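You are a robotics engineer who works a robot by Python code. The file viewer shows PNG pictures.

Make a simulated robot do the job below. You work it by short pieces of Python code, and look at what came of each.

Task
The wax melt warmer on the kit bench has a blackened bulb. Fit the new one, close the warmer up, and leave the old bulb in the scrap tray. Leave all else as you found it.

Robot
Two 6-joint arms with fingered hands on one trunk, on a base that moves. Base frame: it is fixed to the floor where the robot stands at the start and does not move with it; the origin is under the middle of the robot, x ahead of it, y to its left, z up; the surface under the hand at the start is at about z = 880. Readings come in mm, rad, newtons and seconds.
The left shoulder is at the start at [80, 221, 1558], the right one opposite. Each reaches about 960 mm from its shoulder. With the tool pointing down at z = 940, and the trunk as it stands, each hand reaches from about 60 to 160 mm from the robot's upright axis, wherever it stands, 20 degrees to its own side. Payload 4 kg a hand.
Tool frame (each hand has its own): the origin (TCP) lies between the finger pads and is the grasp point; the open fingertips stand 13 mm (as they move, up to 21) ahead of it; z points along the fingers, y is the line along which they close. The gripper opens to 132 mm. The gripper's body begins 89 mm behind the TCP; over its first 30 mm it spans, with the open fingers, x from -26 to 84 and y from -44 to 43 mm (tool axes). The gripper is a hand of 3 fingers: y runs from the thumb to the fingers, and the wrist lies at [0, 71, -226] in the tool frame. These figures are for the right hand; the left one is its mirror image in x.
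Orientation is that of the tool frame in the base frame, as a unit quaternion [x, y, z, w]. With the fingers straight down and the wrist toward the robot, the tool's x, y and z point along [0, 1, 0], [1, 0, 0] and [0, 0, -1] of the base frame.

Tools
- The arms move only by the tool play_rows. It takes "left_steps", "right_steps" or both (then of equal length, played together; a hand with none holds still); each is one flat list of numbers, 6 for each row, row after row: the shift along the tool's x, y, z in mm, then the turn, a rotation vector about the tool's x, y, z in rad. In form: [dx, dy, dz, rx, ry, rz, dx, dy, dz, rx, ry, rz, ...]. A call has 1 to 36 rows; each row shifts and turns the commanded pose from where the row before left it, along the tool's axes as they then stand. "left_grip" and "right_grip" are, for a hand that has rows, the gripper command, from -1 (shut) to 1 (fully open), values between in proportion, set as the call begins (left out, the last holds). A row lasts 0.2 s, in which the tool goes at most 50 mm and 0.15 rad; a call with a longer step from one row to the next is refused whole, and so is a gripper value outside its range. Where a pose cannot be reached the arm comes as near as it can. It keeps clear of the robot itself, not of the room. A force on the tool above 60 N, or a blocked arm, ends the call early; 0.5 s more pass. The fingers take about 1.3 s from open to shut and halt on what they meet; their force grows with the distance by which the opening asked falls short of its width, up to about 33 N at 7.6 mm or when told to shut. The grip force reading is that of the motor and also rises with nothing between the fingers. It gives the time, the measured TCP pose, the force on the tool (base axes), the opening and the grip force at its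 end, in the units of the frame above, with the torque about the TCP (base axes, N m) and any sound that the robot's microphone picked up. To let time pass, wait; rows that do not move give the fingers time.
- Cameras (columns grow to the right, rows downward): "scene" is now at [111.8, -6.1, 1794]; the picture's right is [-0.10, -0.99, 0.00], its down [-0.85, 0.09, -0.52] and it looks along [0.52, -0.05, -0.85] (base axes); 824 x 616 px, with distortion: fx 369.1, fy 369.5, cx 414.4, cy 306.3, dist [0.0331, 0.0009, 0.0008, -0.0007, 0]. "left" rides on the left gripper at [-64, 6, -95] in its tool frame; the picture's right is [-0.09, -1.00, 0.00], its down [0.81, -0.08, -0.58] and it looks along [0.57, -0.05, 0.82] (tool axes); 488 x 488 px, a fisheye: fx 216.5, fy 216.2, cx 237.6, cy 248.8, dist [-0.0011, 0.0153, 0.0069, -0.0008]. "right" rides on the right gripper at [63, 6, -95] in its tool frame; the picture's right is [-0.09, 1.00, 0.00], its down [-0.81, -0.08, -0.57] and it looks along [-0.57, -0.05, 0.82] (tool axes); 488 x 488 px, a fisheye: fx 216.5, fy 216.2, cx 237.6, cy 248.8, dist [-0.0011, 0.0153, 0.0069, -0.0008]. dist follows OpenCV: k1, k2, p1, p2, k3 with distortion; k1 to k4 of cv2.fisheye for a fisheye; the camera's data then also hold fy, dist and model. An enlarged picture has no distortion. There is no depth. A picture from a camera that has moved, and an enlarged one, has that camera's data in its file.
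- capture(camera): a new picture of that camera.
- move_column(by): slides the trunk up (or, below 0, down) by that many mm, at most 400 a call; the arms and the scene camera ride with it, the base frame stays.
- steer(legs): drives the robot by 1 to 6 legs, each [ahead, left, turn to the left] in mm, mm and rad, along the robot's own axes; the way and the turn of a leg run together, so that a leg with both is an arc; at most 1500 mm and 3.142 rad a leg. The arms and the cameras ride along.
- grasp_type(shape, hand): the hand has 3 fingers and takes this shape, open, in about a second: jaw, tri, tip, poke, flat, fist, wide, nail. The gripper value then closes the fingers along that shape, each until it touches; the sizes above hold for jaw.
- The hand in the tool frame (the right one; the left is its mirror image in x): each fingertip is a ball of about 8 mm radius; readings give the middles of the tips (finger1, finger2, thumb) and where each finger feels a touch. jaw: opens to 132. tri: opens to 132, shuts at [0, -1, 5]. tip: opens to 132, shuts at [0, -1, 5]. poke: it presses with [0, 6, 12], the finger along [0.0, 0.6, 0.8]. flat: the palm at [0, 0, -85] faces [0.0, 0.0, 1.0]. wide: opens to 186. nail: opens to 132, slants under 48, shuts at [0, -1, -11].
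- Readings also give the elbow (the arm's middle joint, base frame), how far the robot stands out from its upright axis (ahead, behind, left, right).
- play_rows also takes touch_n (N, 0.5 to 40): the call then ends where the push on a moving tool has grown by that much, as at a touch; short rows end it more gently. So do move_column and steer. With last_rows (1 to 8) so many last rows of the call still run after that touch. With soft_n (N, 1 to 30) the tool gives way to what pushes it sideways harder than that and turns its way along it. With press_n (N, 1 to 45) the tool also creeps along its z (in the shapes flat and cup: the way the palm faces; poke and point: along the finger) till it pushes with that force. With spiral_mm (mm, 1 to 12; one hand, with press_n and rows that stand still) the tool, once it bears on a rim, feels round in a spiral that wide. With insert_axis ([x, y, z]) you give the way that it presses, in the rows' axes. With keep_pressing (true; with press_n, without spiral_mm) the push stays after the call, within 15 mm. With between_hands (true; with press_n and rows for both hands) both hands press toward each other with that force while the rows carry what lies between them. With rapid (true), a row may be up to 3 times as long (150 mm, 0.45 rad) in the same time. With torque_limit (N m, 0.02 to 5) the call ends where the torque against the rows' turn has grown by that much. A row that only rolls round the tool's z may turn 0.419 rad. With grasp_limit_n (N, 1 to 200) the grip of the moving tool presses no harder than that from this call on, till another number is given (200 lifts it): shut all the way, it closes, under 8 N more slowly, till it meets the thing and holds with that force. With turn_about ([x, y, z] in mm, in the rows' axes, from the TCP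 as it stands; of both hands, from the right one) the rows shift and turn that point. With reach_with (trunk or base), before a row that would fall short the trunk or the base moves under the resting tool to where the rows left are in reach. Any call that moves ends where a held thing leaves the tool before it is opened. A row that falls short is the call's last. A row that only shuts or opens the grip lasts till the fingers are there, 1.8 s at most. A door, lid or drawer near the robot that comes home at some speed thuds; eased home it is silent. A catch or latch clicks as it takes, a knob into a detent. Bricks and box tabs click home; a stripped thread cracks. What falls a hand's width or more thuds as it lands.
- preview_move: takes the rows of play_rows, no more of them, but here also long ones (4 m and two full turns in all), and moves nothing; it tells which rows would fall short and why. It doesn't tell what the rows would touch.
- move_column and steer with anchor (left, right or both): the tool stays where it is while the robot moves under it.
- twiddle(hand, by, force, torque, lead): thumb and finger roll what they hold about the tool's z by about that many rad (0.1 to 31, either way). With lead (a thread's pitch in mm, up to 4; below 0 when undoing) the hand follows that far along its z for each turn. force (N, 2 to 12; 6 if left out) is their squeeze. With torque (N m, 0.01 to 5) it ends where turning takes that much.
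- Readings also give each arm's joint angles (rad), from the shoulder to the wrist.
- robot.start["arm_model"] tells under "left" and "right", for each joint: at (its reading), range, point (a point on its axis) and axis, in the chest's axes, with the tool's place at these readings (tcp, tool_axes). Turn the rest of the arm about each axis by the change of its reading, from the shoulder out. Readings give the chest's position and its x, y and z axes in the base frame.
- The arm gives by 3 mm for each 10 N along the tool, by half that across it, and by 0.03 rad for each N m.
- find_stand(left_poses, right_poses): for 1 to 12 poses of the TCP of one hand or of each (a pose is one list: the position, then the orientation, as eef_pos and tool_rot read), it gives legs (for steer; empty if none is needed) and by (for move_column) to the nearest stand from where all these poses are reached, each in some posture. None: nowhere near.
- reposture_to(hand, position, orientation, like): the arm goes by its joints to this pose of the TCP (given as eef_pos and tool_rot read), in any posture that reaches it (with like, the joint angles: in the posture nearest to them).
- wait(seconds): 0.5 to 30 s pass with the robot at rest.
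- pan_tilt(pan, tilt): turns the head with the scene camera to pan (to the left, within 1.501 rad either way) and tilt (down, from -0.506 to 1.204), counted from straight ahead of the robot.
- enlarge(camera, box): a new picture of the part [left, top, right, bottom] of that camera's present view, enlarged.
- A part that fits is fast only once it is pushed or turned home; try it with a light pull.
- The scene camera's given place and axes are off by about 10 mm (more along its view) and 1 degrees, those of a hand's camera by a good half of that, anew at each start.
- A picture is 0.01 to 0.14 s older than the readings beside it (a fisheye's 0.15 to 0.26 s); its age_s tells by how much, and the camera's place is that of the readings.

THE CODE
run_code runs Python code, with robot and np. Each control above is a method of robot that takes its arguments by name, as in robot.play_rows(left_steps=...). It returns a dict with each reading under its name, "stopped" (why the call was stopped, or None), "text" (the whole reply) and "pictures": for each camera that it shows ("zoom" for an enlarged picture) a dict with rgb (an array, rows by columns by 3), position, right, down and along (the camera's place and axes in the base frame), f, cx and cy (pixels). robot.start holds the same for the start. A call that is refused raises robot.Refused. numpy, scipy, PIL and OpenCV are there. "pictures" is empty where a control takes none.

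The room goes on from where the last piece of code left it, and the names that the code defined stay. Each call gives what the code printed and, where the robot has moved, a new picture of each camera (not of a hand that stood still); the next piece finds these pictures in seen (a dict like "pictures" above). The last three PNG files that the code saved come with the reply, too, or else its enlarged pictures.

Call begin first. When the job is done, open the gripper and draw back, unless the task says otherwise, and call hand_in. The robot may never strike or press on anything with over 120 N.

Request:
begin()

```text
The code runs in /workdir/runs/start0.
clock: 0.0
left_eef_pos: [442.0, 593.9, 940.1]
left_tool_rot: [0.707, 0.707, -0.001, 0.0]
left_ft_force: [-0.3, 0.7, -0.3]
left_torque: [-0.01, 0.02, -0.02]
left_finger_gap: 131.9
left_finger_force: 0.0
left_shape: jaw
left_fingertips: [[-12.7, 73.6, 5.2], [12.3, 74.1, 5.3], [1.1, -74.5, 3.5]]
left_joint angles: [0.714, 0.585, 0.0, 0.81, -0.463, -1.92, -0.756]
left_elbow: [262.1, 377.0, 1264.8]
right_eef_pos: [599.9, -219.3, 942.2]
right_tool_rot: [0.707, 0.707, -0.001, 0.0]
right_ft_force: [0.4, 0.6, 0.7]
right_torque: [-0.01, 0.0, 0.02]
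right_finger_gap: 131.9
right_finger_force: 0.0
right_shape: jaw
right_fingertips: [[12.7, 74.0, 4.7], [-11.7, 73.7, 5.9], [0.3, -74.6, 3.4]]
right_joint angles: [0.0, 0.679, 0.0, 0.646, 0.0, -2.021, 0.0]
right_elbow: [346.8, -221.2, 1291.0]
trunk travel left (down, up): [-811.0, 29.0]
robot x, y, heading: [-1.9, -2.6, -0.002]
stands out: [726.0, 290.0, 649.0, 291.0]
chest position: [3.7, 1.0, 1558.4]
chest axes: [[1.0, 0.0, -0.0031], [0.0, 1.0, -0.001], [0.0031, 0.001, 1.0]]
head pan, tilt: [-0.103, 1.016]
at 0 s; pictures: scene, right, left
```

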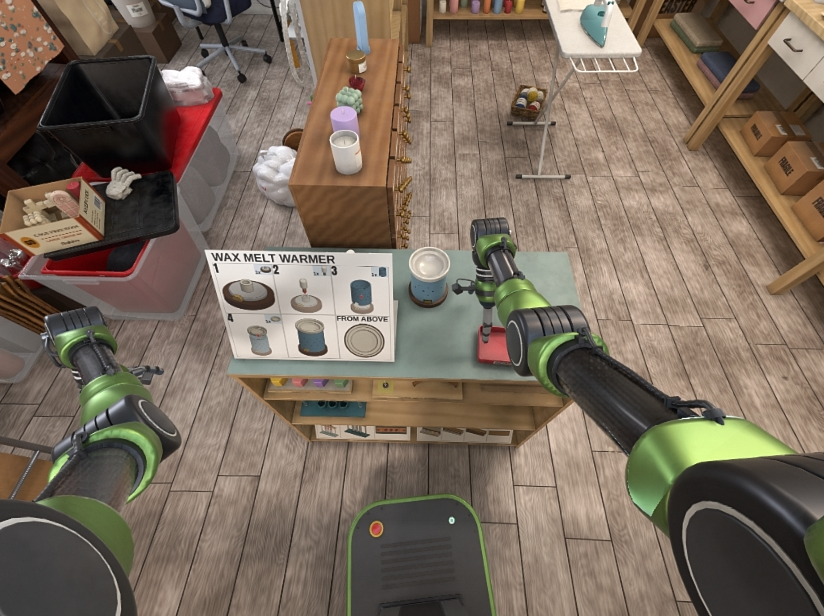

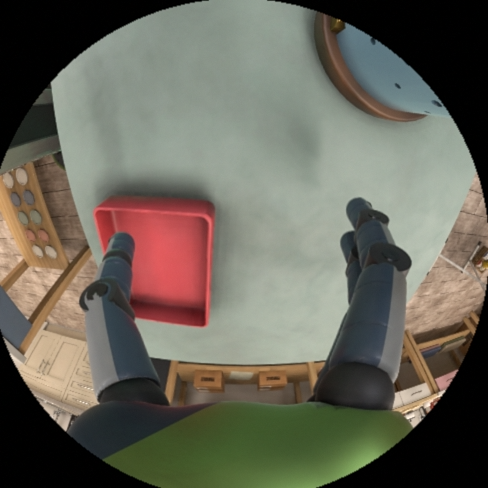

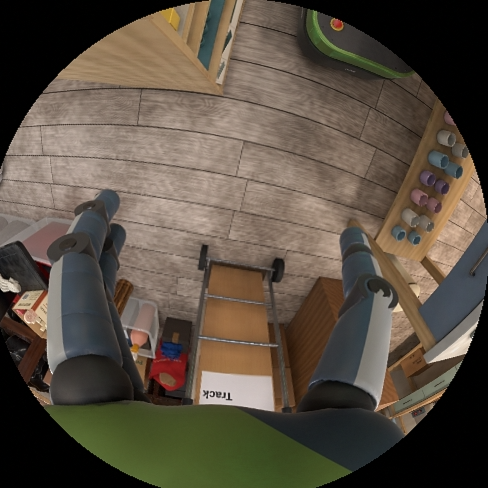

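```python
r=robot.enlarge(camera="scene", box=[195,235,405,375])
from PIL import Image
Image.fromarray(r["pictures"]["zoom"]["rgb"]).save("a.png")
print(r["text"])
r=robot.enlarge(camera="scene", box=[385,225,485,325])
Image.fromarray(r["pictures"]["zoom"]["rgb"]).save("b.png")
r=robot.enlarge(camera="scene", box=[390,215,600,395])
Image.fromarray(r["pictures"]["zoom"]["rgb"]).save("c.png")
print(robot.start.keys())
print(robot.start["arm_model"])
```

```text
3.98 times; it has an f, cx and cy of its own
dict_keys(['stopped', 'text', 'clock', 'left_eef_pos', 'left_tool_rot', 'left_ft_force', 'left_torque', 'left_finger_gap', 'left_finger_force', 'left_shape', 'left_fingertips', 'left_joint angles', 'left_elbow', 'right_eef_pos', 'right_tool_rot', 'right_ft_force', 'right_torque', 'right_finger_gap', 'right_finger_force', 'right_shape', 'right_fingertips', 'right_joint angles', 'right_elbow', 'trunk travel left (down, up)', 'robot x, y, heading', 'stands out', 'chest position', 'chest axes', 'head pan, tilt', 'pictures', 'arm_model'])
{'left': {'at': [0.71367, 0.58399, 0.0, 0.80966, -0.46269, -1.91969, -0.75538], 'range': [[-1.8675, 1.8675], [-1.15192, 2.16421], [0.0, 0.0], [0.03491, 2.56563], [-2.86234, 2.86234], [-2.00713, 2.00713], [-3.00197, 3.00197]], 'point': [[74.8, 219.2, 104.2], [75.1, 219.3, 0.6], [122.3, 260.0, -93.1], [256.3, 375.6, -290.6], [332.8, 441.8, -347.0], [506.0, 591.7, -387.3], [461.3, 591.7, -441.2]], 'axis': [[-0.0031, -0.001, 1.0], [0.6546, -0.756, 0.0013], [0.0, 0.0, 0.0], [0.6546, -0.756, 0.0013], [-0.7447, -0.6445, 0.1734], [0.5276, -0.7276, -0.4385], [0.6387, -0.0006, 0.7694]], 'slides': [False, False, False, False, False, False, False], 'tcp': [436.5, 591.9, -613.3], 'tool_axes': [[-0.0001, 1.0, 0.0008], [1.0, 0.0001, 0.0053], [0.0053, 0.0008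, -1.0]]}, 'right': {'at': [0.0, 0.67911, 0.0, 0.64577, -0.00017, -2.02109, 0.0], 'range': [[-1.8675, 1.8675], [-1.15192, 2.16421], [0.0, 0.0], [0.03491, 2.56563], [-2.86234, 2.86234], [-2.00713, 2.00713], [-3.00197, 3.00197]], 'point': [[74.8, -222.5, 103.8], [75.1, -222.4, 0.2], [146.1, -222.3, -87.2], [341.0, -222.1, -267.0], [438.1, -222.1, -330.1], [663.9, -222.0, -386.0], [619.2, -222.0, -439.9]], 'axis': [[0.0031, 0.001, -1.0], [0.0, -1.0, -0.001], [0.0, 0.0, 0.0], [0.0, -1.0, -0.001], [0.9707, 0.0002, -0.2404], [0.0, -1.0, -0.0009], [-0.6389, 0.0007, -0.7693]], 'slides': [False, False, False, False, False, False, False], 'tcp': [594.3, -221.8, -612.0], 'tool_axes': [[0.0, 1.0, 0.0009], [1.0, 0.0, 0.0051], [0.0051, 0.0009, -1.0]]}}
at 0 s; pictures: a.png, b.png, c.png
```

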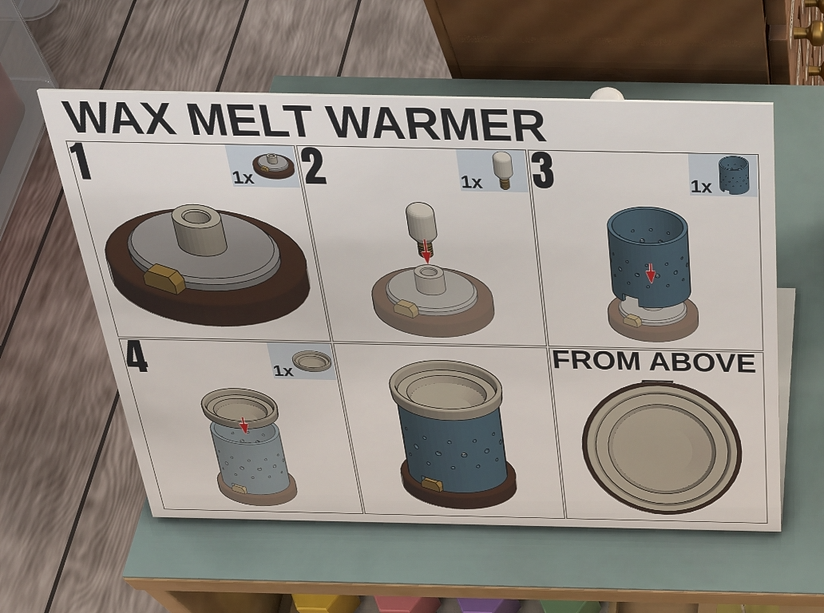

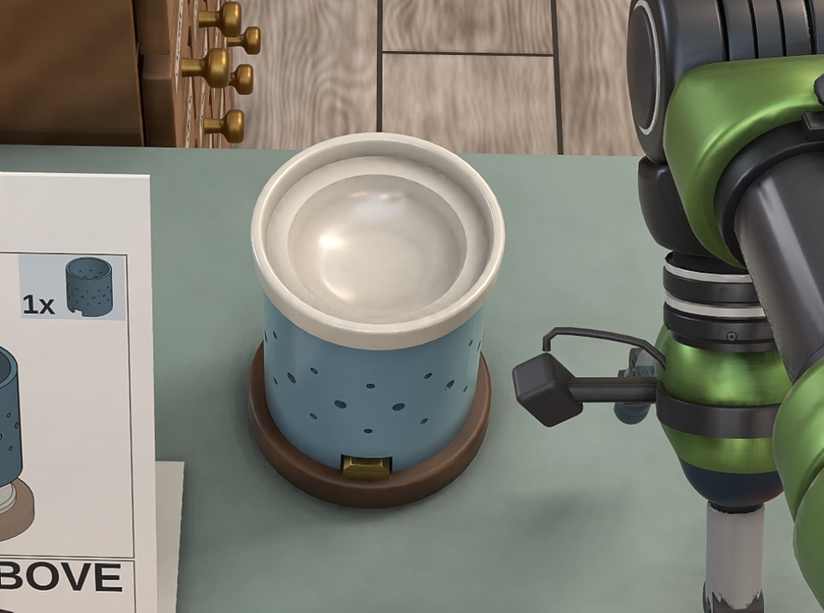

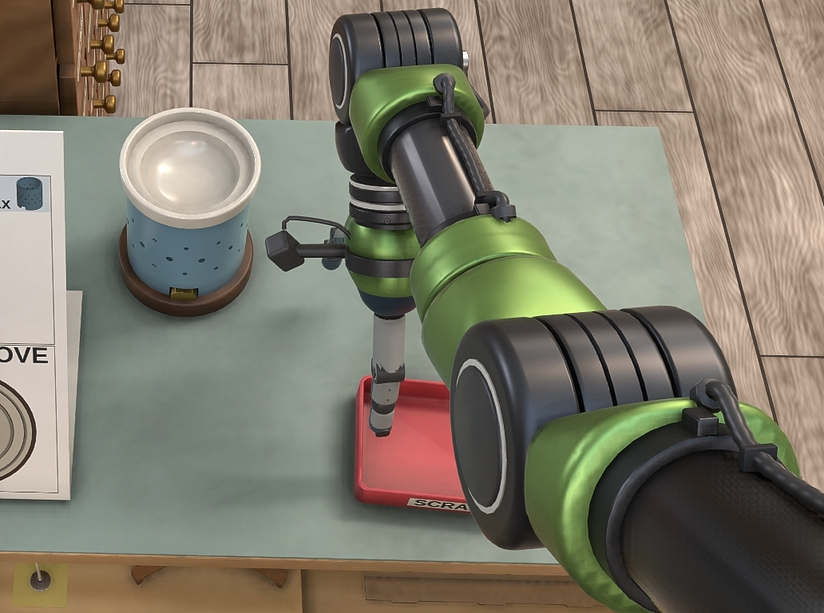

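```python
def zoom(cam,box,name):
    r=robot.enlarge(camera=cam, box=box)
    p=r["pictures"]["zoom"]
    Image.fromarray(p["rgb"]).save(name)
    return p
zoom("scene",[205,255,340,330],"a.png")
zoom("scene",[300,235,400,325],"b.png")
zoom("scene",[225,305,395,370],"c.png")
print({k:v for k,v in robot.start["pictures"]["scene"].items() if k!='rgb'})
print({k:v for k,v in robot.start["pictures"]["right"].items() if k!='rgb'})
```

```text
{'position': array([ 111.8,   -6.1, 1794. ]), 'right': array([-0.1027, -0.9947,  0.0013]), 'down': array([-0.8473,  0.0868, -0.5239]), 'along': array([ 0.521 , -0.0549, -0.8518]), 'f': 369.1, 'cx': 414.4, 'cy': 306.3, 'fy': 369.5, 'dist': array([ 0.0331,  0.0009,  0.0008, -0.0007,  0.    ]), 'model': 'radial', 'age_s': 0.025}
{'position': array([ 606.6, -156.2, 1037.4]), 'right': array([ 9.957e-01, -9.320e-02,  4.000e-04]), 'down': array([-0.0764, -0.8139,  0.576 ]), 'along': array([-0.0534, -0.5735, -0.8175]), 'f': 216.5, 'cx': 237.6, 'cy': 248.8, 'fy': 216.2, 'dist': array([-0.0011,  0.0153,  0.0069, -0.0008]), 'model': 'fisheye', 'age_s': 0.189}
at 0 s; pictures: a.png, b.png, c.png
```

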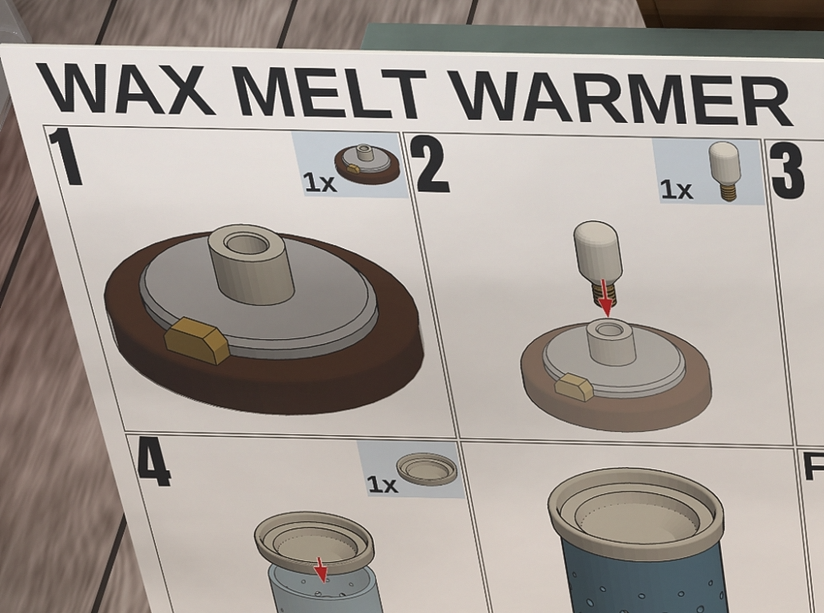

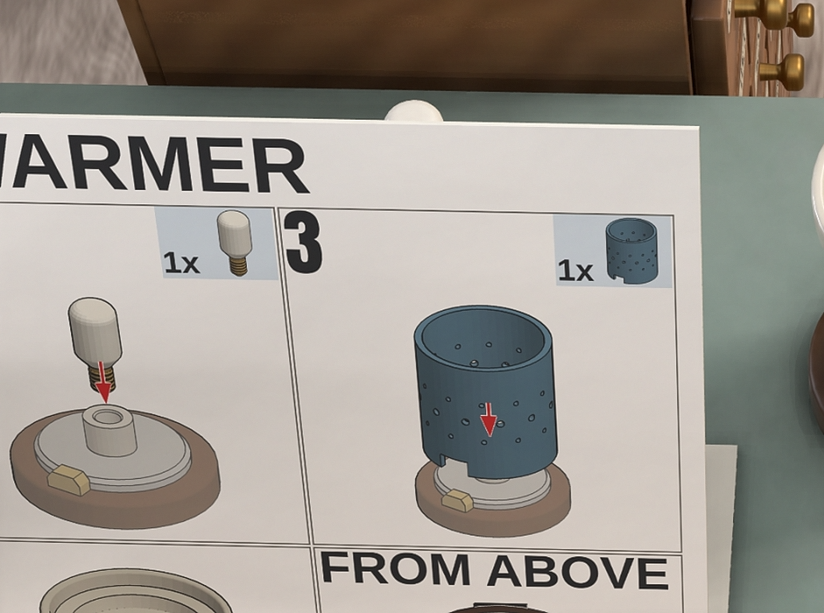

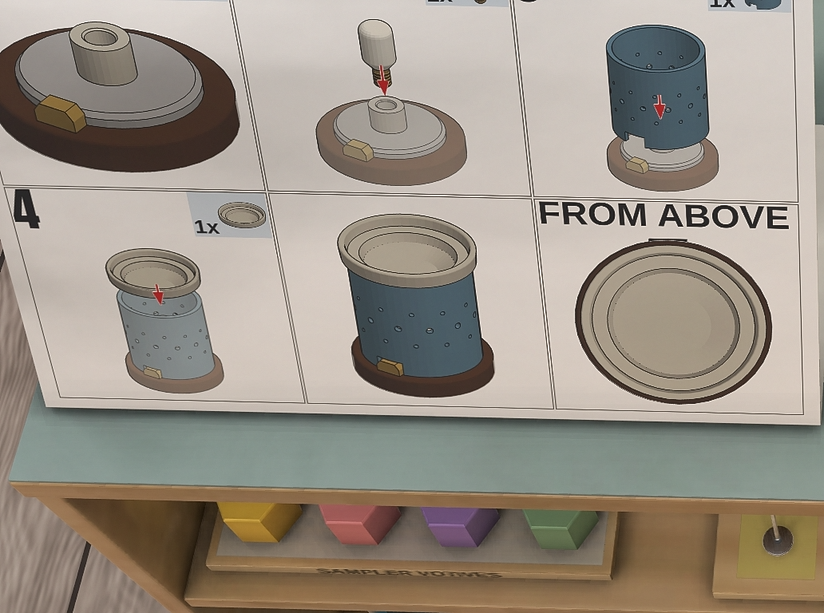

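```python
import cv2
from scipy.spatial.transform import Rotation as Rot
from scipy.optimize import least_squares
np.set_printoptions(precision=2,suppress=True)
def ray(p,u,v):
    f=p['f']; fy=p.get('fy',f)
    K=np.array([[f,0,p['cx']],[0,fy,p['cy']],[0,0,1.]])
    m=p.get('model'); d=p.get('dist')
    if m=='fisheye':
        x=(u-p['cx'])/f; y=(v-p['cy'])/fy
        td=np.hypot(x,y); t=td
        for i in range(20):
            g=t*(1+d[0]*t**2+d[1]*t**4+d[2]*t**6+d[3]*t**8)-td
            dg=1+3*d[0]*t**2+5*d[1]*t**4+7*d[2]*t**6+9*d[3]*t**8
            t-=g/dg
        c=np.array([np.sin(t)*x/max(td,1e-9),np.sin(t)*y/max(td,1e-9),np.cos(t)])
    elif d is not None and np.any(d):
        q=cv2.undistortPoints(np.array([[[u,v]]],float),K,np.array(d))[0,0]
        c=np.array([q[0],q[1],1.])
    else:
        c=np.array([(u-p['cx'])/f,(v-p['cy'])/fy,1.])
    w=c[0]*np.array(p['right'])+c[1]*np.array(p['down'])+c[2]*np.array(p['along'])
    return np.array(p['position'],float), w/np.linalg.norm(w)
def proj(p,X):
    X=np.atleast_2d(X).astype(float)-p['position']
    c=np.stack([X@p['right'],X@p['down'],X@p['along']],1)
    f=p['f']; fy=p.get('fy',f); m=p.get('model'); d=p.get('dist')
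    if m=='fisheye':
        r=np.hypot(c[:,0],c[:,1]); t=np.arctan2(r,c[:,2])
        td=t*(1+d[0]*t**2+d[1]*t**4+d[2]*t**6+d[3]*t**8)
        x=c[:,0]/r*td; y=c[:,1]/r*td
    else:
        x=c[:,0]/c[:,2]; y=c[:,1]/c[:,2]
        if d is not None and np.any(d):
            r2=x*x+y*y; k=1+d[0]*r2+d[1]*r2**2+d[4]*r2**3
            x,y=x*k+2*d[2]*x*y+d[3]*(r2+2*x*x), y*k+d[2]*(r2+2*y*y)+2*d[3]*x*y
    return np.stack([p['cx']+f*x,p['cy']+fy*y],1)
def onz(p,u,v,z):
    o,w=ray(p,u,v); return o+w*(z-o[2])/w[2]
def tri(rays):
    A=np.zeros((3,3)); b=np.zeros(3)
    for o,w in rays:
        M=np.eye(3)-np.outer(w,w); A+=M; b+=M@o
    X=np.linalg.solve(A,b)
    return X,[np.linalg.norm((np.eye(3)-np.outer(w,w))@(X-o)) for o,w in rays]
S0=robot.start['pictures']['scene']; R0=robot.start['pictures']['right']
for n,uv in dict(fl=(228,375),fr=(588,378),bl=(265,249),br=(569,253),sheetBL=(234,359),sheetBR=(394,361),base=(429,290),trayFL=(477,364),trayBL=(479,330),foot=(398,300)).items():
    print(n,onz(S0,*uv,880))
for z in (900,950,1000,1050): print(z,onz(S0,350,252,z),onz(S0,429,264,z),onz(S0,393,253,z),onz(S0,205,250,z))
for n,uv in dict(trayBL=(214,203),trayFL=(96,205),trayBR=(208,325)).items():
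    print(n,onz(R0,*uv,900))
```

```text
fl [513.14 435.13 880.  ]
fr [ 409.6  -488.53  880.  ]
bl [932.73 386.75 880.  ]
br [ 818.33 -573.55  880.  ]
sheetBL [556.94 426.87 880.  ]
sheetBR [506.57   6.52 880.  ]
base [ 723.22 -114.28  880.  ]
trayFL [ 475.71 -211.59  880.  ]
trayBL [ 575.21 -236.67  880.  ]
foot [697.34 -19.32 880.  ]
900 [876.71 115.67 900.  ] [ 804.98 -123.73  900.  ] [859.28 -17.38 900.  ] [928.23 559.68 900.  ]
950 [833.93 108.86 950.  ] [ 766.21 -117.15  950.  ] [817.48 -16.75 950.  ] [882.57 528.03 950.  ]
1000 [ 791.15  102.05 1000.  ] [ 727.44 -110.57 1000.  ] [ 775.67  -16.12 1000.  ] [ 836.91  496.39 1000.  ]
1050 [ 748.37   95.24 1050.  ] [ 688.67 -103.99 1050.  ] [ 733.87  -15.49 1050.  ] [ 791.25  464.75 1050.  ]
trayBL [ 585.08 -212.71  900.  ]
trayFL [ 490.53 -200.09  900.  ]
trayBR [ 555.52 -352.05  900.  ]
at 0 s; pictures: none, as the robot has not moved
```

```python
st=dict(robot.start)
def upd(r):
    for k,v in r.items():
        if k not in('pictures','text'): st[k]=v
    return r
def pose(h): return np.array(st[h+'_eef_pos'],float), Rot.from_quat(st[h+'_tool_rot'])
RD=Rot.from_matrix(np.array([[0,1,0],[1,0,0],[0,0,-1.]]).T)
def Rdown(yaw_deg): return Rot.from_euler('z',yaw_deg,degrees=True)*RD
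def rows_to(p0,R0_,p1,R1,step=40,rstep=0.13,nmin=1):
    p1=np.array(p1,float)
    rv=(R0_.inv()*R1).as_rotvec()
    n=max(nmin,int(np.ceil(np.linalg.norm(p1-p0)/step)),int(np.ceil(np.linalg.norm(rv)/rstep)))
    rows=[]; Rc=R0_
    for i in range(n):
        d=Rc.inv().apply((p1-p0)/n)
        rows.append(list(d)+list(rv/n))
        Rc=Rc*Rot.from_rotvec(rv/n)
    return rows
def flat(rows): return [float(x) for r in rows for x in r]
def show(h,r=None):
    p,R=pose(h)
    M=R.as_matrix()
    print(h,'pos',p,'z',np.round(M[:,2],3).tolist(),'y',np.round(M[:,1],3).tolist(),'F',st[h+'_ft_force'],'T',st[h+'_torque'],'gap',st[h+'_finger_gap'],'gf',st[h+'_finger_force'],'stop',st.get('stopped'))
def go(h,p1=None,R1=None,step=40,rstep=0.13,grip=None,quiet=False,nmin=1,**kw):
    p0,R0_=pose(h)
    if p1 is None: p1=p0
    if R1 is None: R1=R0_
    rows=rows_to(p0,R0_,p1,R1,step,rstep,nmin)
    for i in range(0,len(rows),36):
        a={h+'_steps':flat(rows[i:i+36])}
        if grip is not None: a[h+'_grip']=grip
        r=upd(robot.play_rows(**a,**kw))
        if r['stopped']: break
    if not quiet: show(h)
    return r
def prev(h,p1,R1=None):
    p0,R0_=pose(h)
    if R1 is None: R1=R0_
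    rows=rows_to(p0,R0_,p1,R1,50,0.15)
    r=robot.preview_move(**{h+'_steps':flat(rows[:36])})
    print(r['text'])
prev('right',[600,-300,1150],RD)
r=go('right',[600,-300,1150],RD)
print(r['text'])
```

```text
right hand would fall short: row 1, 2, 3, 4, 5 (row 1: joint 5 at its end (1 is at the shoulder); short by 45.0 mm and 0.0 rad; no clear posture reaches the last pose from here; with reach_with the robot looks for a place from which the rows are in reach)
right fingertips at the last pose, as now bent (base frame): [[672.0, -290.0, 1147.0], [672.0, -314.0, 1147.0], [523.0, -302.0, 1147.0]]
right pos [ 601.5 -220.9  943.3] z [-0.001, -0.001, -1.0] y [1.0, -0.0, -0.001] F [0.0, 0.0, -0.8] T [-0.02, -0.04, 0.01] gap 131.9 gf 0.1 stop None
clock: 1.1
left_eef_pos: [442.1, 594.1, 939.8]
left_tool_rot: [0.707, 0.707, -0.001, 0.0]
left_ft_force: [-0.9, -0.2, -0.3]
left_torque: [0.0, 0.02, 0.0]
left_finger_gap: 131.9
left_finger_force: 0.1
left_shape: jaw
left_fingertips: [[-12.7, 73.6, 5.2], [12.3, 74.1, 5.3], [1.1, -74.5, 3.5]]
left_joint angles: [0.714, 0.588, 0.0, 0.803, -0.463, -1.918, -0.754]
left_elbow: [262.8, 376.6, 1269.9]
right_eef_pos: [601.5, -220.9, 943.3]
right_tool_rot: [0.707, 0.707, -0.001, 0.0]
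right_ft_force: [0.0, 0.0, -0.8]
right_torque: [-0.02, -0.04, 0.01]
right_finger_gap: 131.9
right_finger_force: 0.1
right_shape: jaw
right_fingertips: [[12.7, 74.0, 4.7], [-11.7, 73.7, 5.9], [0.3, -74.6, 3.4]]
right_joint angles: [0.002, 0.682, 0.0, 0.642, -0.002, -2.021, 0.0]
right_elbow: [346.9, -222.3, 1291.1]
right hand out of reach, approached as far as the arm can: row 1 (row 1: joint 5 at its end (1 is at the shoulder); short by 34.0 mm and 0.0 rad)
right joints allow a turn about the tool's z of: [2.967, -2.967]
trunk travel left (down, up): [-811.0, 29.0]
robot x, y, heading: [-1.9, -2.6, -0.002]
stands out: [727.0, 290.0, 649.0, 291.0]
chest position: [3.6, 0.9, 1558.4]
chest axes: [[1.0, 0.0, -0.0031], [0.0, 1.0, -0.001], [0.0031, 0.001, 1.0]]
head pan, tilt: [-0.103, 1.016]
at 1 s; pictures: scene
```

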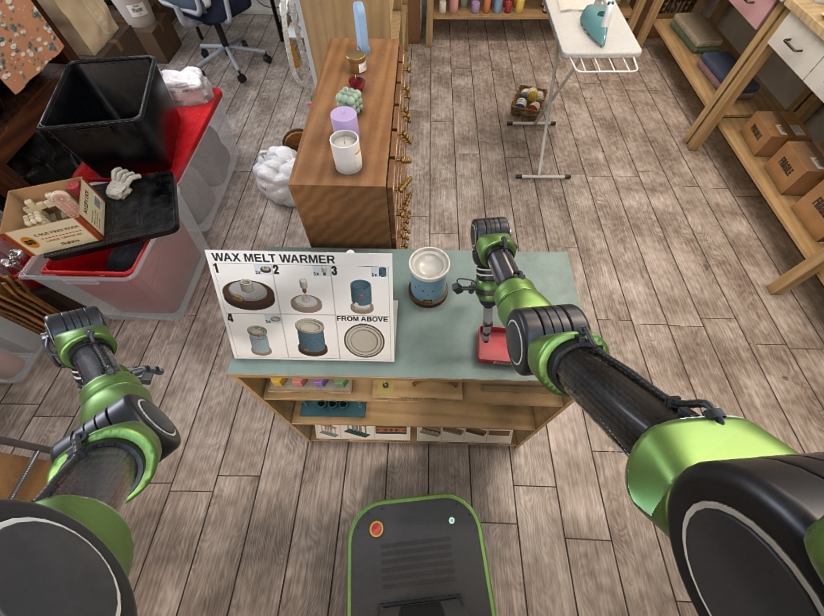

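```python
AM=robot.start['arm_model']
def fk(h,q,full=False):
    m=AM[h]; R=np.eye(3); t=np.zeros(3); pts=[]
    for i in range(7):
        a=np.array(m['axis'][i]); p=np.array(m['point'][i])
        pts.append(R@p+t)
        if np.linalg.norm(a)<.5: continue
        Ri=Rot.from_rotvec(a/np.linalg.norm(a)*(q[i]-m['at'][i])).as_matrix()
        t=R@(p-Ri@p)+t; R=R@Ri
    P=R@np.array(m['tcp'])+t; M=R@np.array(m['tool_axes']).T
    return (P,M,np.array(pts)) if full else (P,M)
def chest(): return np.array(st['chest position'],float), np.array(st['chest axes'],float).T
def fkb(h,q,ch=None):
    c,C=ch or chest(); P,M,pts=fk(h,q,True); return c+C@P, C@M, c+pts@C.T
IDX=[0,1,3,4,5,6]
def ik(h,p,R,q0=None,ch=None):
    c,C=ch or chest()
    pt=C.T@(np.array(p,float)-c); Mt=C.T@R.as_matrix()
    rg=np.array(AM[h]['range'])[IDX]
    q0=np.array(st[h+'_joint angles'] if q0 is None else q0,float)
    def f(x):
        q=np.zeros(7); q[IDX]=x; P,M=fk(h,q)
        return np.r_[(P-pt),200*Rot.from_matrix(M@Mt.T).as_rotvec()]
    s=least_squares(f,np.clip(q0[IDX],rg[:,0]+1e-3,rg[:,1]-1e-3),bounds=(rg[:,0],rg[:,1]),max_nfev=60)
    q=np.zeros(7); q[IDX]=s.x
    return q,np.linalg.norm(s.fun)
print(fkb('right',st['right_joint angles'])[:2])
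import time
t=time.time()
for yaw in (0,45,90,135,180,-135,-90,-45):
    for p in ([600,-220,1100],[720,-112,1000],[720,-112,1150]):
        best=[]
        for q0 in ([0,.7,0,.7,0,-1,0],[0,.7,0,.7,1,-1,2],[0,.7,0,.7,-1,-1,-2]):
            q,e=ik('right',p,Rdown(yaw),q0); best.append((round(e,1),q))
        best.sort(key=lambda x:x[0])
        print(yaw,p,best[0])
print(time.time()-t)
```

```text
(array([ 596.49, -222.98,  945.32]), array([[ 0.,  1.,  0.],
       [ 1., -0., -0.],
       [-0.,  0., -1.]]))
0 [600, -220, 1100] (np.float64(61.2), array([-0.  ,  1.16,  0.  ,  0.03,  0.  , -2.01,  0.  ]))
0 [720, -112, 1000] (np.float64(47.6), array([-0.15,  1.02,  0.  ,  0.21,  0.1 , -1.75,  0.14]))
0 [720, -112, 1150] (np.float64(15.0), array([-0.15,  1.27,  0.  ,  0.11,  0.11, -2.01,  0.17]))
45 [600, -220, 1100] (np.float64(64.1), array([-0.09,  1.17,  0.  ,  0.03, -0.45, -2.  , -0.72]))
45 [720, -112, 1000] (np.float64(41.3), array([-0.22,  1.02,  0.  ,  0.21, -0.35, -1.68, -0.52]))
45 [720, -112, 1150] (np.float64(7.5), array([-0.23,  1.22,  0.  ,  0.21, -0.38, -1.99, -0.61]))
90 [600, -220, 1100] (np.float64(0.0), array([-0.14,  0.44,  0.  ,  1.51, -0.75, -1.94, -1.72]))
90 [720, -112, 1000] (np.float64(16.0), array([-0.27,  1.  ,  0.  ,  0.21, -0.67, -1.41, -1.12]))
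90 [720, -112, 1150] (np.float64(0.0), array([-0.27,  0.92,  0.  ,  0.79, -0.7 , -1.86, -1.45]))
135 [600, -220, 1100] (np.float64(0.0), array([-0.11,  0.31,  0.  ,  1.71, -0.53, -1.54, -2.36]))
135 [720, -112, 1000] (np.float64(0.0), array([-0.26,  0.72,  0.  ,  0.73, -0.66, -1.15, -1.91]))
135 [720, -112, 1150] (np.float64(0.0), array([-0.26,  0.72,  0.  ,  1.17, -0.59, -1.51, -2.18]))
180 [600, -220, 1100] (np.float64(24.0), array([-0.04,  0.24,  0.  ,  1.8 , -0.1 , -1.34, -3.  ]))
180 [720, -112, 1000] (np.float64(0.0), array([-0.19,  0.59,  0.  ,  0.97, -0.16, -0.88, -2.89]))
180 [720, -112, 1150] (np.float64(0.0), array([-0.19,  0.63,  0.  ,  1.34, -0.13, -1.28, -2.96]))
-135 [600, -220, 1100] (np.float64(0.0), array([ 0.1 ,  0.3 ,  0.  ,  1.71,  0.52, -1.54,  2.37]))
-135 [720, -112, 1000] (np.float64(0.0), array([-0.1 ,  0.64,  0.  ,  0.88,  0.5 , -1.01,  2.3 ]))
-135 [720, -112, 1150] (np.float64(0.0), array([-0.1 ,  0.67,  0.  ,  1.27,  0.43, -1.38,  2.5 ]))
-90 [600, -220, 1100] (np.float64(0.0), array([ 0.13,  0.44,  0.  ,  1.51,  0.75, -1.94,  1.72]))
-90 [720, -112, 1000] (np.float64(1.7), array([-0.06,  0.99,  0.  ,  0.21,  0.74, -1.25,  1.37]))
-90 [720, -112, 1150] (np.float64(0.0), array([-0.06,  0.82,  0.  ,  0.98,  0.71, -1.71,  1.77]))
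-45 [600, -220, 1100] (np.float64(64.3), array([ 0.09,  1.17,  0.  ,  0.03,  0.45, -1.99,  0.72]))
-45 [720, -112, 1000] (np.float64(32.2), array([-0.09,  1.01,  0.  ,  0.21,  0.51, -1.58,  0.78]))
-45 [720, -112, 1150] (np.float64(0.0), array([-0.09,  1.12,  0.  ,  0.41,  0.56, -1.96,  0.97]))
3.3758723735809326
at 1 s; pictures: none, as the robot has not moved
```

```python
def path_rows(h,wps,step=40,rstep=0.13):
    p,R=pose(h); rows=[]
    for p1,R1 in wps:
        p1=p if p1 is None else np.array(p1,float); R1=R if R1 is None else R1
        rows+=rows_to(p,R,p1,R1,step,rstep); p,R=p1,R1
    return rows
def prevp(h,wps):
    rows=path_rows(h,wps,50,0.15)
    r=robot.preview_move(**{h+'_steps':flat(rows[:36])}); print(len(rows),r['text'])
    return r
def gop(h,wps,step=40,rstep=0.13,grip=None,**kw):
    rows=path_rows(h,wps,step,rstep)
    for i in range(0,len(rows),36):
        a={h+'_steps':flat(rows[i:i+36])}
        if grip is not None: a[h+'_grip']=grip
        r=upd(robot.play_rows(**a,**kw))
        if r['stopped']: break
    for l in r['text'].split('\n'):
        if 'reach' in l or 'sound' in l or 'heard' in l: print(l)
    show(h); return r
for tgt in ([600,-270,942],[610,-280,942],[590,-300,942]):
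    for yaw in (0,20,40,60,75,90):
        print(tgt,yaw,ik('right',tgt,Rdown(yaw)))
prevp('right',[([600,-280,940],Rdown(0)),([600,-280,940],Rdown(60)),([600,-280,980],Rdown(90)),([600,-280,1100],Rdown(110))])
```

```text
[600, -270, 942] 0 (array([ 0.08,  0.73,  0.  ,  0.54, -0.06, -1.97, -0.08]), np.float64(2.7937985423706813e-13))
[600, -270, 942] 20 (array([ 0.04,  0.69,  0.  ,  0.62, -0.27, -1.95, -0.41]), np.float64(3.202887031821557e-12))
[600, -270, 942] 40 (array([ 0.01,  0.62,  0.  ,  0.74, -0.45, -1.9 , -0.73]), np.float64(2.7936606256482725e-13))
[600, -270, 942] 60 (array([-0.02,  0.54,  0.  ,  0.89, -0.6 , -1.79, -1.05]), np.float64(8.500300192081775e-12))
[600, -270, 942] 75 (array([-0.04,  0.47,  0.  ,  0.99, -0.67, -1.68, -1.27]), np.float64(2.0254818108957502e-13))
[600, -270, 942] 90 (array([-0.04,  0.41,  0.  ,  1.09, -0.7 , -1.55, -1.49]), np.float64(1.235122887377059e-13))
[610, -280, 942] 0 (array([ 0.1 ,  0.85,  0.  ,  0.31, -0.06, -1.85, -0.09]), np.float64(6.8954955511010446e-12))
[610, -280, 942] 20 (array([ 0.06,  0.77,  0.  ,  0.47, -0.27, -1.88, -0.4 ]), np.float64(2.549632961680529e-13))
[610, -280, 942] 40 (array([ 0.02,  0.67,  0.  ,  0.65, -0.46, -1.85, -0.73]), np.float64(1.7004111268295526e-13))
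[610, -280, 942] 60 (array([-0.  ,  0.58,  0.  ,  0.82, -0.6 , -1.76, -1.04]), np.float64(1.6486633339124705e-13))
[610, -280, 942] 75 (array([-0.02,  0.51,  0.  ,  0.93, -0.67, -1.65, -1.27]), np.float64(4.8440396147619026e-12))
[610, -280, 942] 90 (array([-0.02,  0.44,  0.  ,  1.04, -0.7 , -1.52, -1.5 ]), np.float64(1.3041129193330669e-13))
[590, -300, 942] 0 (array([ 0.13,  0.68,  0.  ,  0.63, -0.09, -2.  , -0.14]), np.float64(2.3465396236106605e-13))
[590, -300, 942] 20 (array([ 0.09,  0.64,  0.  ,  0.7 , -0.3 , -1.98, -0.47]), np.float64(1.7142147519091243e-13))
[590, -300, 942] 40 (array([ 0.06,  0.58,  0.  ,  0.82, -0.49, -1.9 , -0.8 ]), np.float64(6.128834429622496e-13))
[590, -300, 942] 60 (array([ 0.03,  0.5 ,  0.  ,  0.95, -0.62, -1.78, -1.11]), np.float64(2.975093733756878e-13))
[590, -300, 942] 75 (array([ 0.02,  0.43,  0.  ,  1.05, -0.68, -1.66, -1.33]), np.float64(6.635687087211398e-14))
[590, -300, 942] 90 (array([ 0.02,  0.37,  0.  ,  1.15, -0.7 , -1.52, -1.55]), np.float64(2.0045351269538646e-13))
16 every row is in reach
right fingertips at the last pose, as now bent (base frame): [[562.0, -215.0, 1099.0], [585.0, -207.0, 1099.0], [625.0, -351.0, 1100.0]]
at 1 s; pictures: scene
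```

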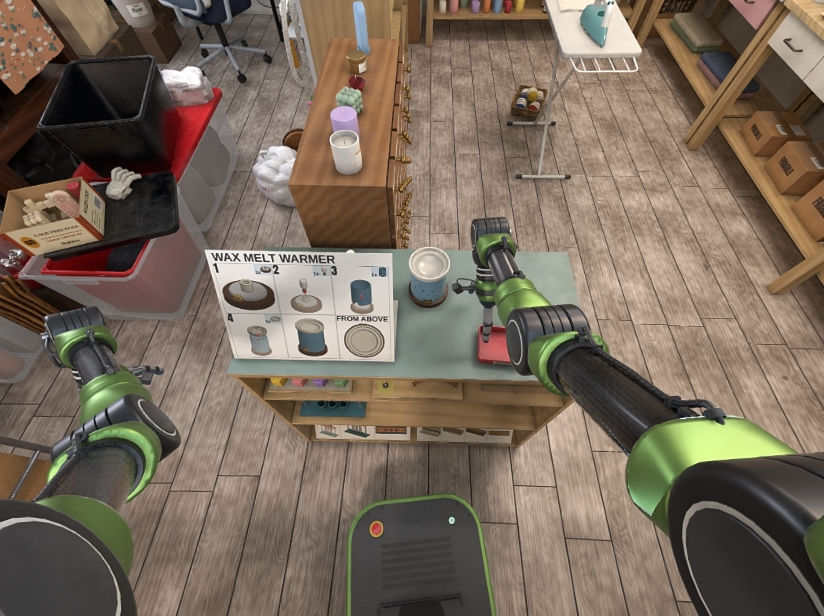

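```python
r=gop('right',[([600,-280,942],Rdown(0)),([600,-290,945],Rdown(60)),([600,-290,980],Rdown(90)),([600,-290,1100],Rdown(120))])
print(st['right_joint angles'],st['chest position'])
```

```text
right pos [ 601.8 -288.8 1103.8] z [0.0, 0.0, -1.0] y [-0.497, 0.868, 0.0] F [0.3, 0.4, -0.9] T [0.01, 0.02, 0.02] gap 131.9 gf 0.2 stop None
[0.016, 0.332, 0.0, 1.691, -0.585, -1.609, -2.255] [4.1, 0.6, 1559.1]
at 6 s; pictures: scene, right
```

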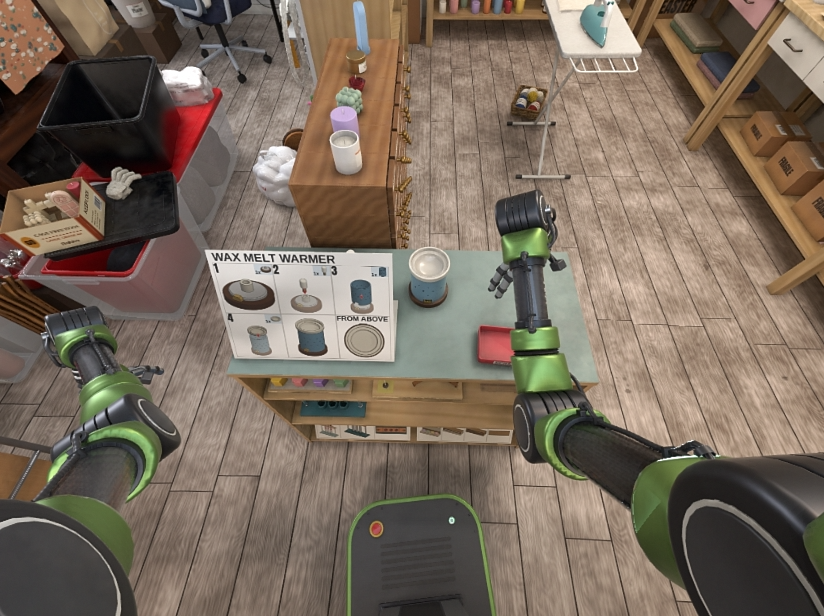

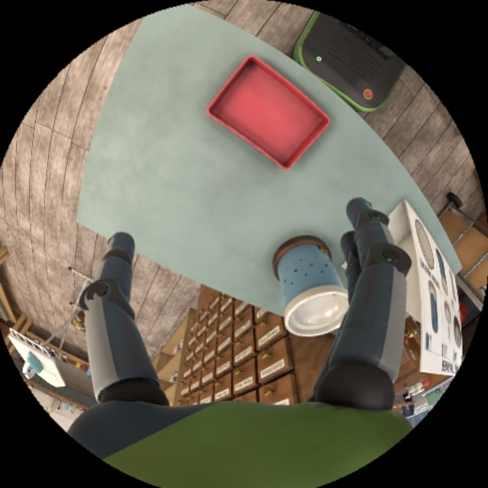

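```python
P1={k:v for k,v in seen.items()}
w=[([800,-230,1110],Rdown(155))]
r=prevp('right',w)
if 'every row' in r['text']:
    r=gop('right',w)
    print(st['right_joint angles'],st['chest position'])
```

```text
5 every row is in reach
right fingertips at the last pose, as now bent (base frame): [[725.0, -211.0, 1105.0], [735.0, -189.0, 1105.0], [865.0, -262.0, 1106.0]]
right pos [ 797.  -228.7 1109.5] z [-0.003, 0.001, -1.0] y [-0.908, 0.419, 0.003] F [-0.3, 0.9, -0.1] T [0.01, -0.01, 0.01] gap 131.9 gf 0.0 stop None
[-0.031, 0.852, 0.0, 0.824, -0.335, -1.056, -2.604] [5.3, 1.8, 1558.1]
at 8 s; pictures: scene, right
```

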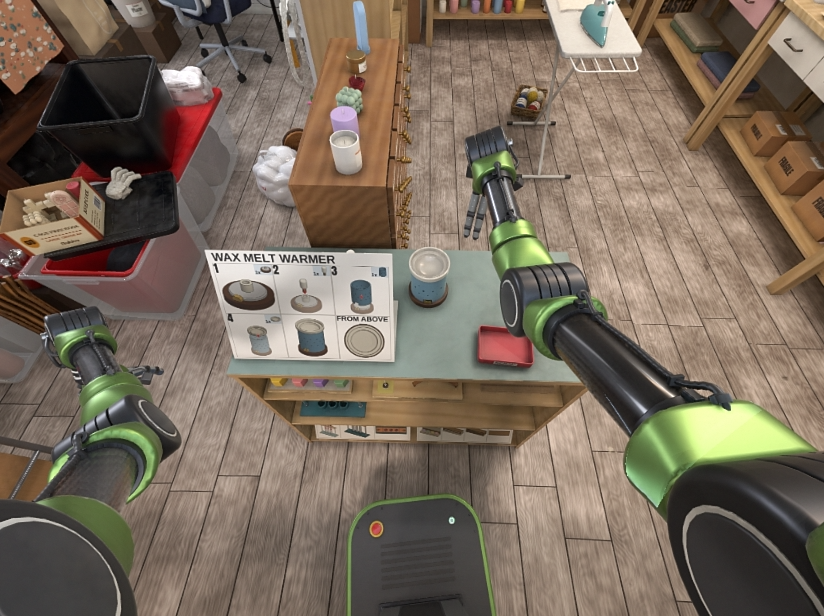

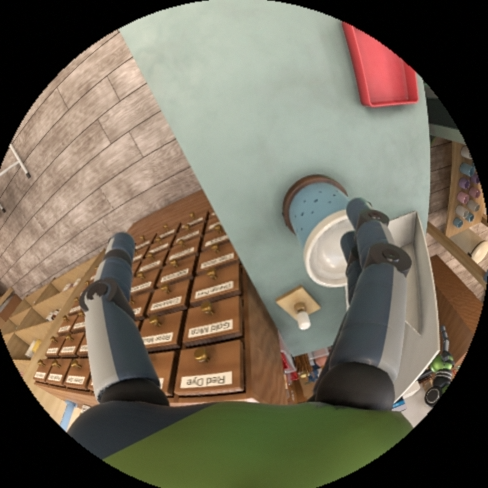

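```python
P2={k:v for k,v in seen.items()}
Za=zoom('right',[260,265,340,345],'a.png')
Zb=zoom('right',[260,160,450,350],'b.png')
Zc=zoom('right',[330,190,470,420],'c.png')
print(tri([ray(S0,350,252),ray(P2['right'],305,326)]))
```

```text
(array([831.16, 108.56, 954.37]), [np.float64(0.7700705174911348), np.float64(0.7700705174915647)])
at 8 s; pictures: a.png, b.png, c.png
```

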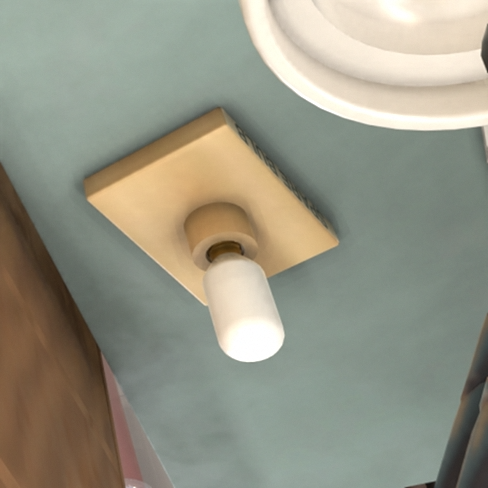

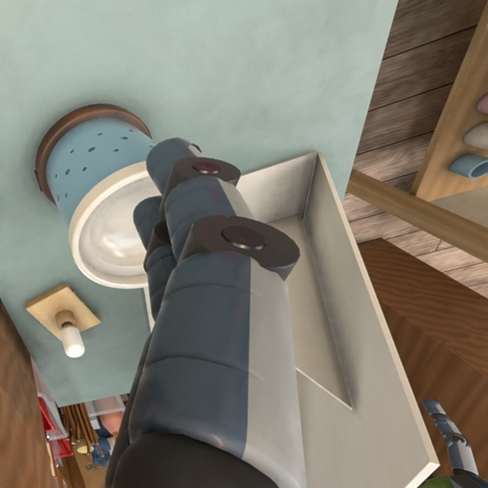

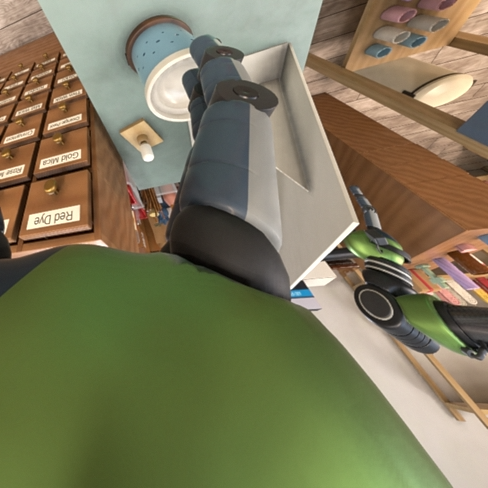

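```python
print('sheet TR',tri([ray(S0,393,253),ray(Zc,291,287)]))
print('sheet TL',tri([ray(S0,205,250),ray(Zc,358,224)]))
print('sheet TR',tri([ray(S0,393,253),ray(P1['right'],421,372)]))
print('sheet TL',tri([ray(S0,205,250),ray(P1['right'],456,375)]))
Zs=zoom('scene',[395,235,465,315],'a.png')
Zr=zoom('right',[265,165,385,295],'b.png')
print({k:v for k,v in Zs.items() if k!='rgb'},Zs['rgb'].shape)
```

```text
sheet TR (array([ 703.38,   -8.24, 1147.43]), [np.float64(39.619063806492015), np.float64(39.61906380649186)])
sheet TL (array([ 596.72,  330.72, 1141.36]), [np.float64(90.13264740820631), np.float64(90.13264740820627)])
sheet TR (array([ 654.15,  -14.26, 1145.06]), [np.float64(0.18595002089113585), np.float64(0.18595002089139298)])
sheet TL (array([ 720.81,  414.69, 1129.88]), [np.float64(1.877291676680656), np.float64(1.877291676680423)])
{'position': array([ 112.2,   -6. , 1793.9]), 'right': array([-0.1 , -0.99,  0.  ]), 'down': array([-0.85,  0.09, -0.52]), 'along': array([ 0.52, -0.06, -0.85]), 'f': 2833.5, 'cx': 292.2, 'cy': 546.3, 'age_s': 0.024} (613, 824, 3)
at 8 s; pictures: a.png, b.png
```

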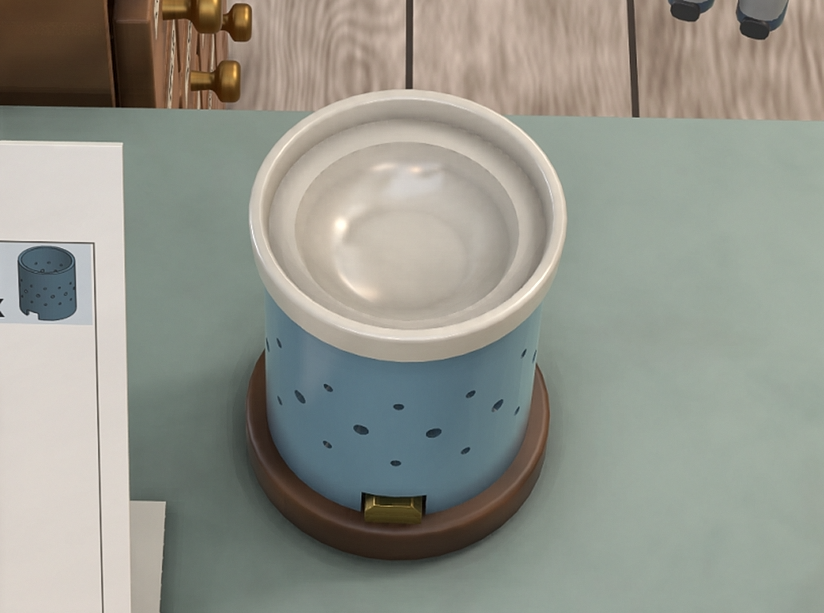

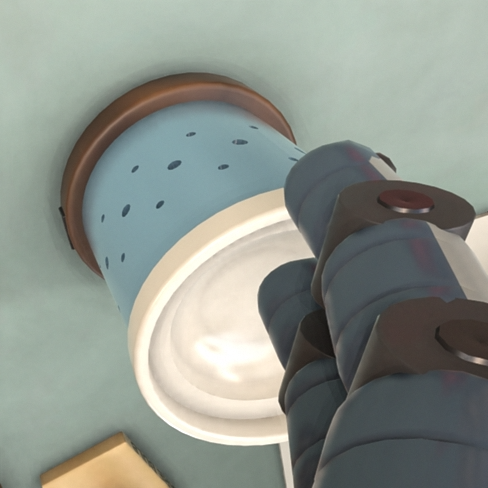

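```python
X,e=tri([ray(S0,376,528),ray(P1['right'],368,94)]); print('red',X,e)
X2,e=tri([ray(S0,451,520),ray(P1['right'],319,59)]); print('cyan',X2,e)
for uv in [(420,495),(450,494),(470,503),(480,520),(490,570),(497,612),(385,499),(358,512),(349,540),(348,612)]:
    print(uv,onz(S0,*uv,X[2]),onz(S0,*uv,X[2]-50))
for uv in [(312,445),(517,447)]: print('bench foot',onz(S0,*uv,0))
S2=P2['scene']
for uv in [(228,375),(598,380),(569,253)]: print('bench',onz(P1['scene'],*uv,880))
print(robot.find_stand(right_poses=[[831,108,940]+list(Rdown(-90).as_quat())])['text'])
print(robot.find_stand(right_poses=[[831,108,940]+list(Rdown(90).as_quat())])['text'])
```

```text
red [154.27 126.33 272.44] [np.float64(4.828107899626009), np.float64(4.828107899625976)]
cyan [ 151.56 -136.71  265.43] [np.float64(7.376656137916221), np.float64(7.376656137916129)]
(420, 495) [235.65 -41.7  272.44] [239.72 -42.87 222.44]
(450, 494) [ 227.69 -151.35  272.44] [ 231.5  -156.13  222.44]
(470, 503) [ 192.18 -218.88  272.44] [ 194.82 -225.88  222.44]
(480, 520) [ 137.25 -244.36  272.44] [ 138.09 -252.19  222.44]
(490, 570) [  -4.28 -248.99  272.44] [  -8.09 -256.97  222.44]
(497, 612) [-109.35 -248.01  272.44] [-116.62 -255.96  222.44]
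(385, 499) [236.22  86.3  272.44] [240.3   89.34 222.44]
(358, 512) [206.   184.49 272.44] [209.09 190.75 222.44]
(349, 540) [126.42 216.62 272.44] [126.9  223.94 222.44]
(348, 612) [-61.01 219.89 272.44] [-66.68 227.32 222.44]
bench foot [512.52 423.92   0.  ]
bench foot [ 406.81 -513.34    0.  ]
bench [512.94 435.12 880.  ]
bench [ 401.71 -512.09  880.  ]
bench [ 818.25 -573.8   880.  ]
legs: [[150.0, 75.0, 0.0], [0.0, 0.0, 0.262]]
by: -300.0
legs: [[150.0, 300.0, 0.0], [0.0, 0.0, 0.262]]
by: -200.0
at 8 s; pictures: scene
```

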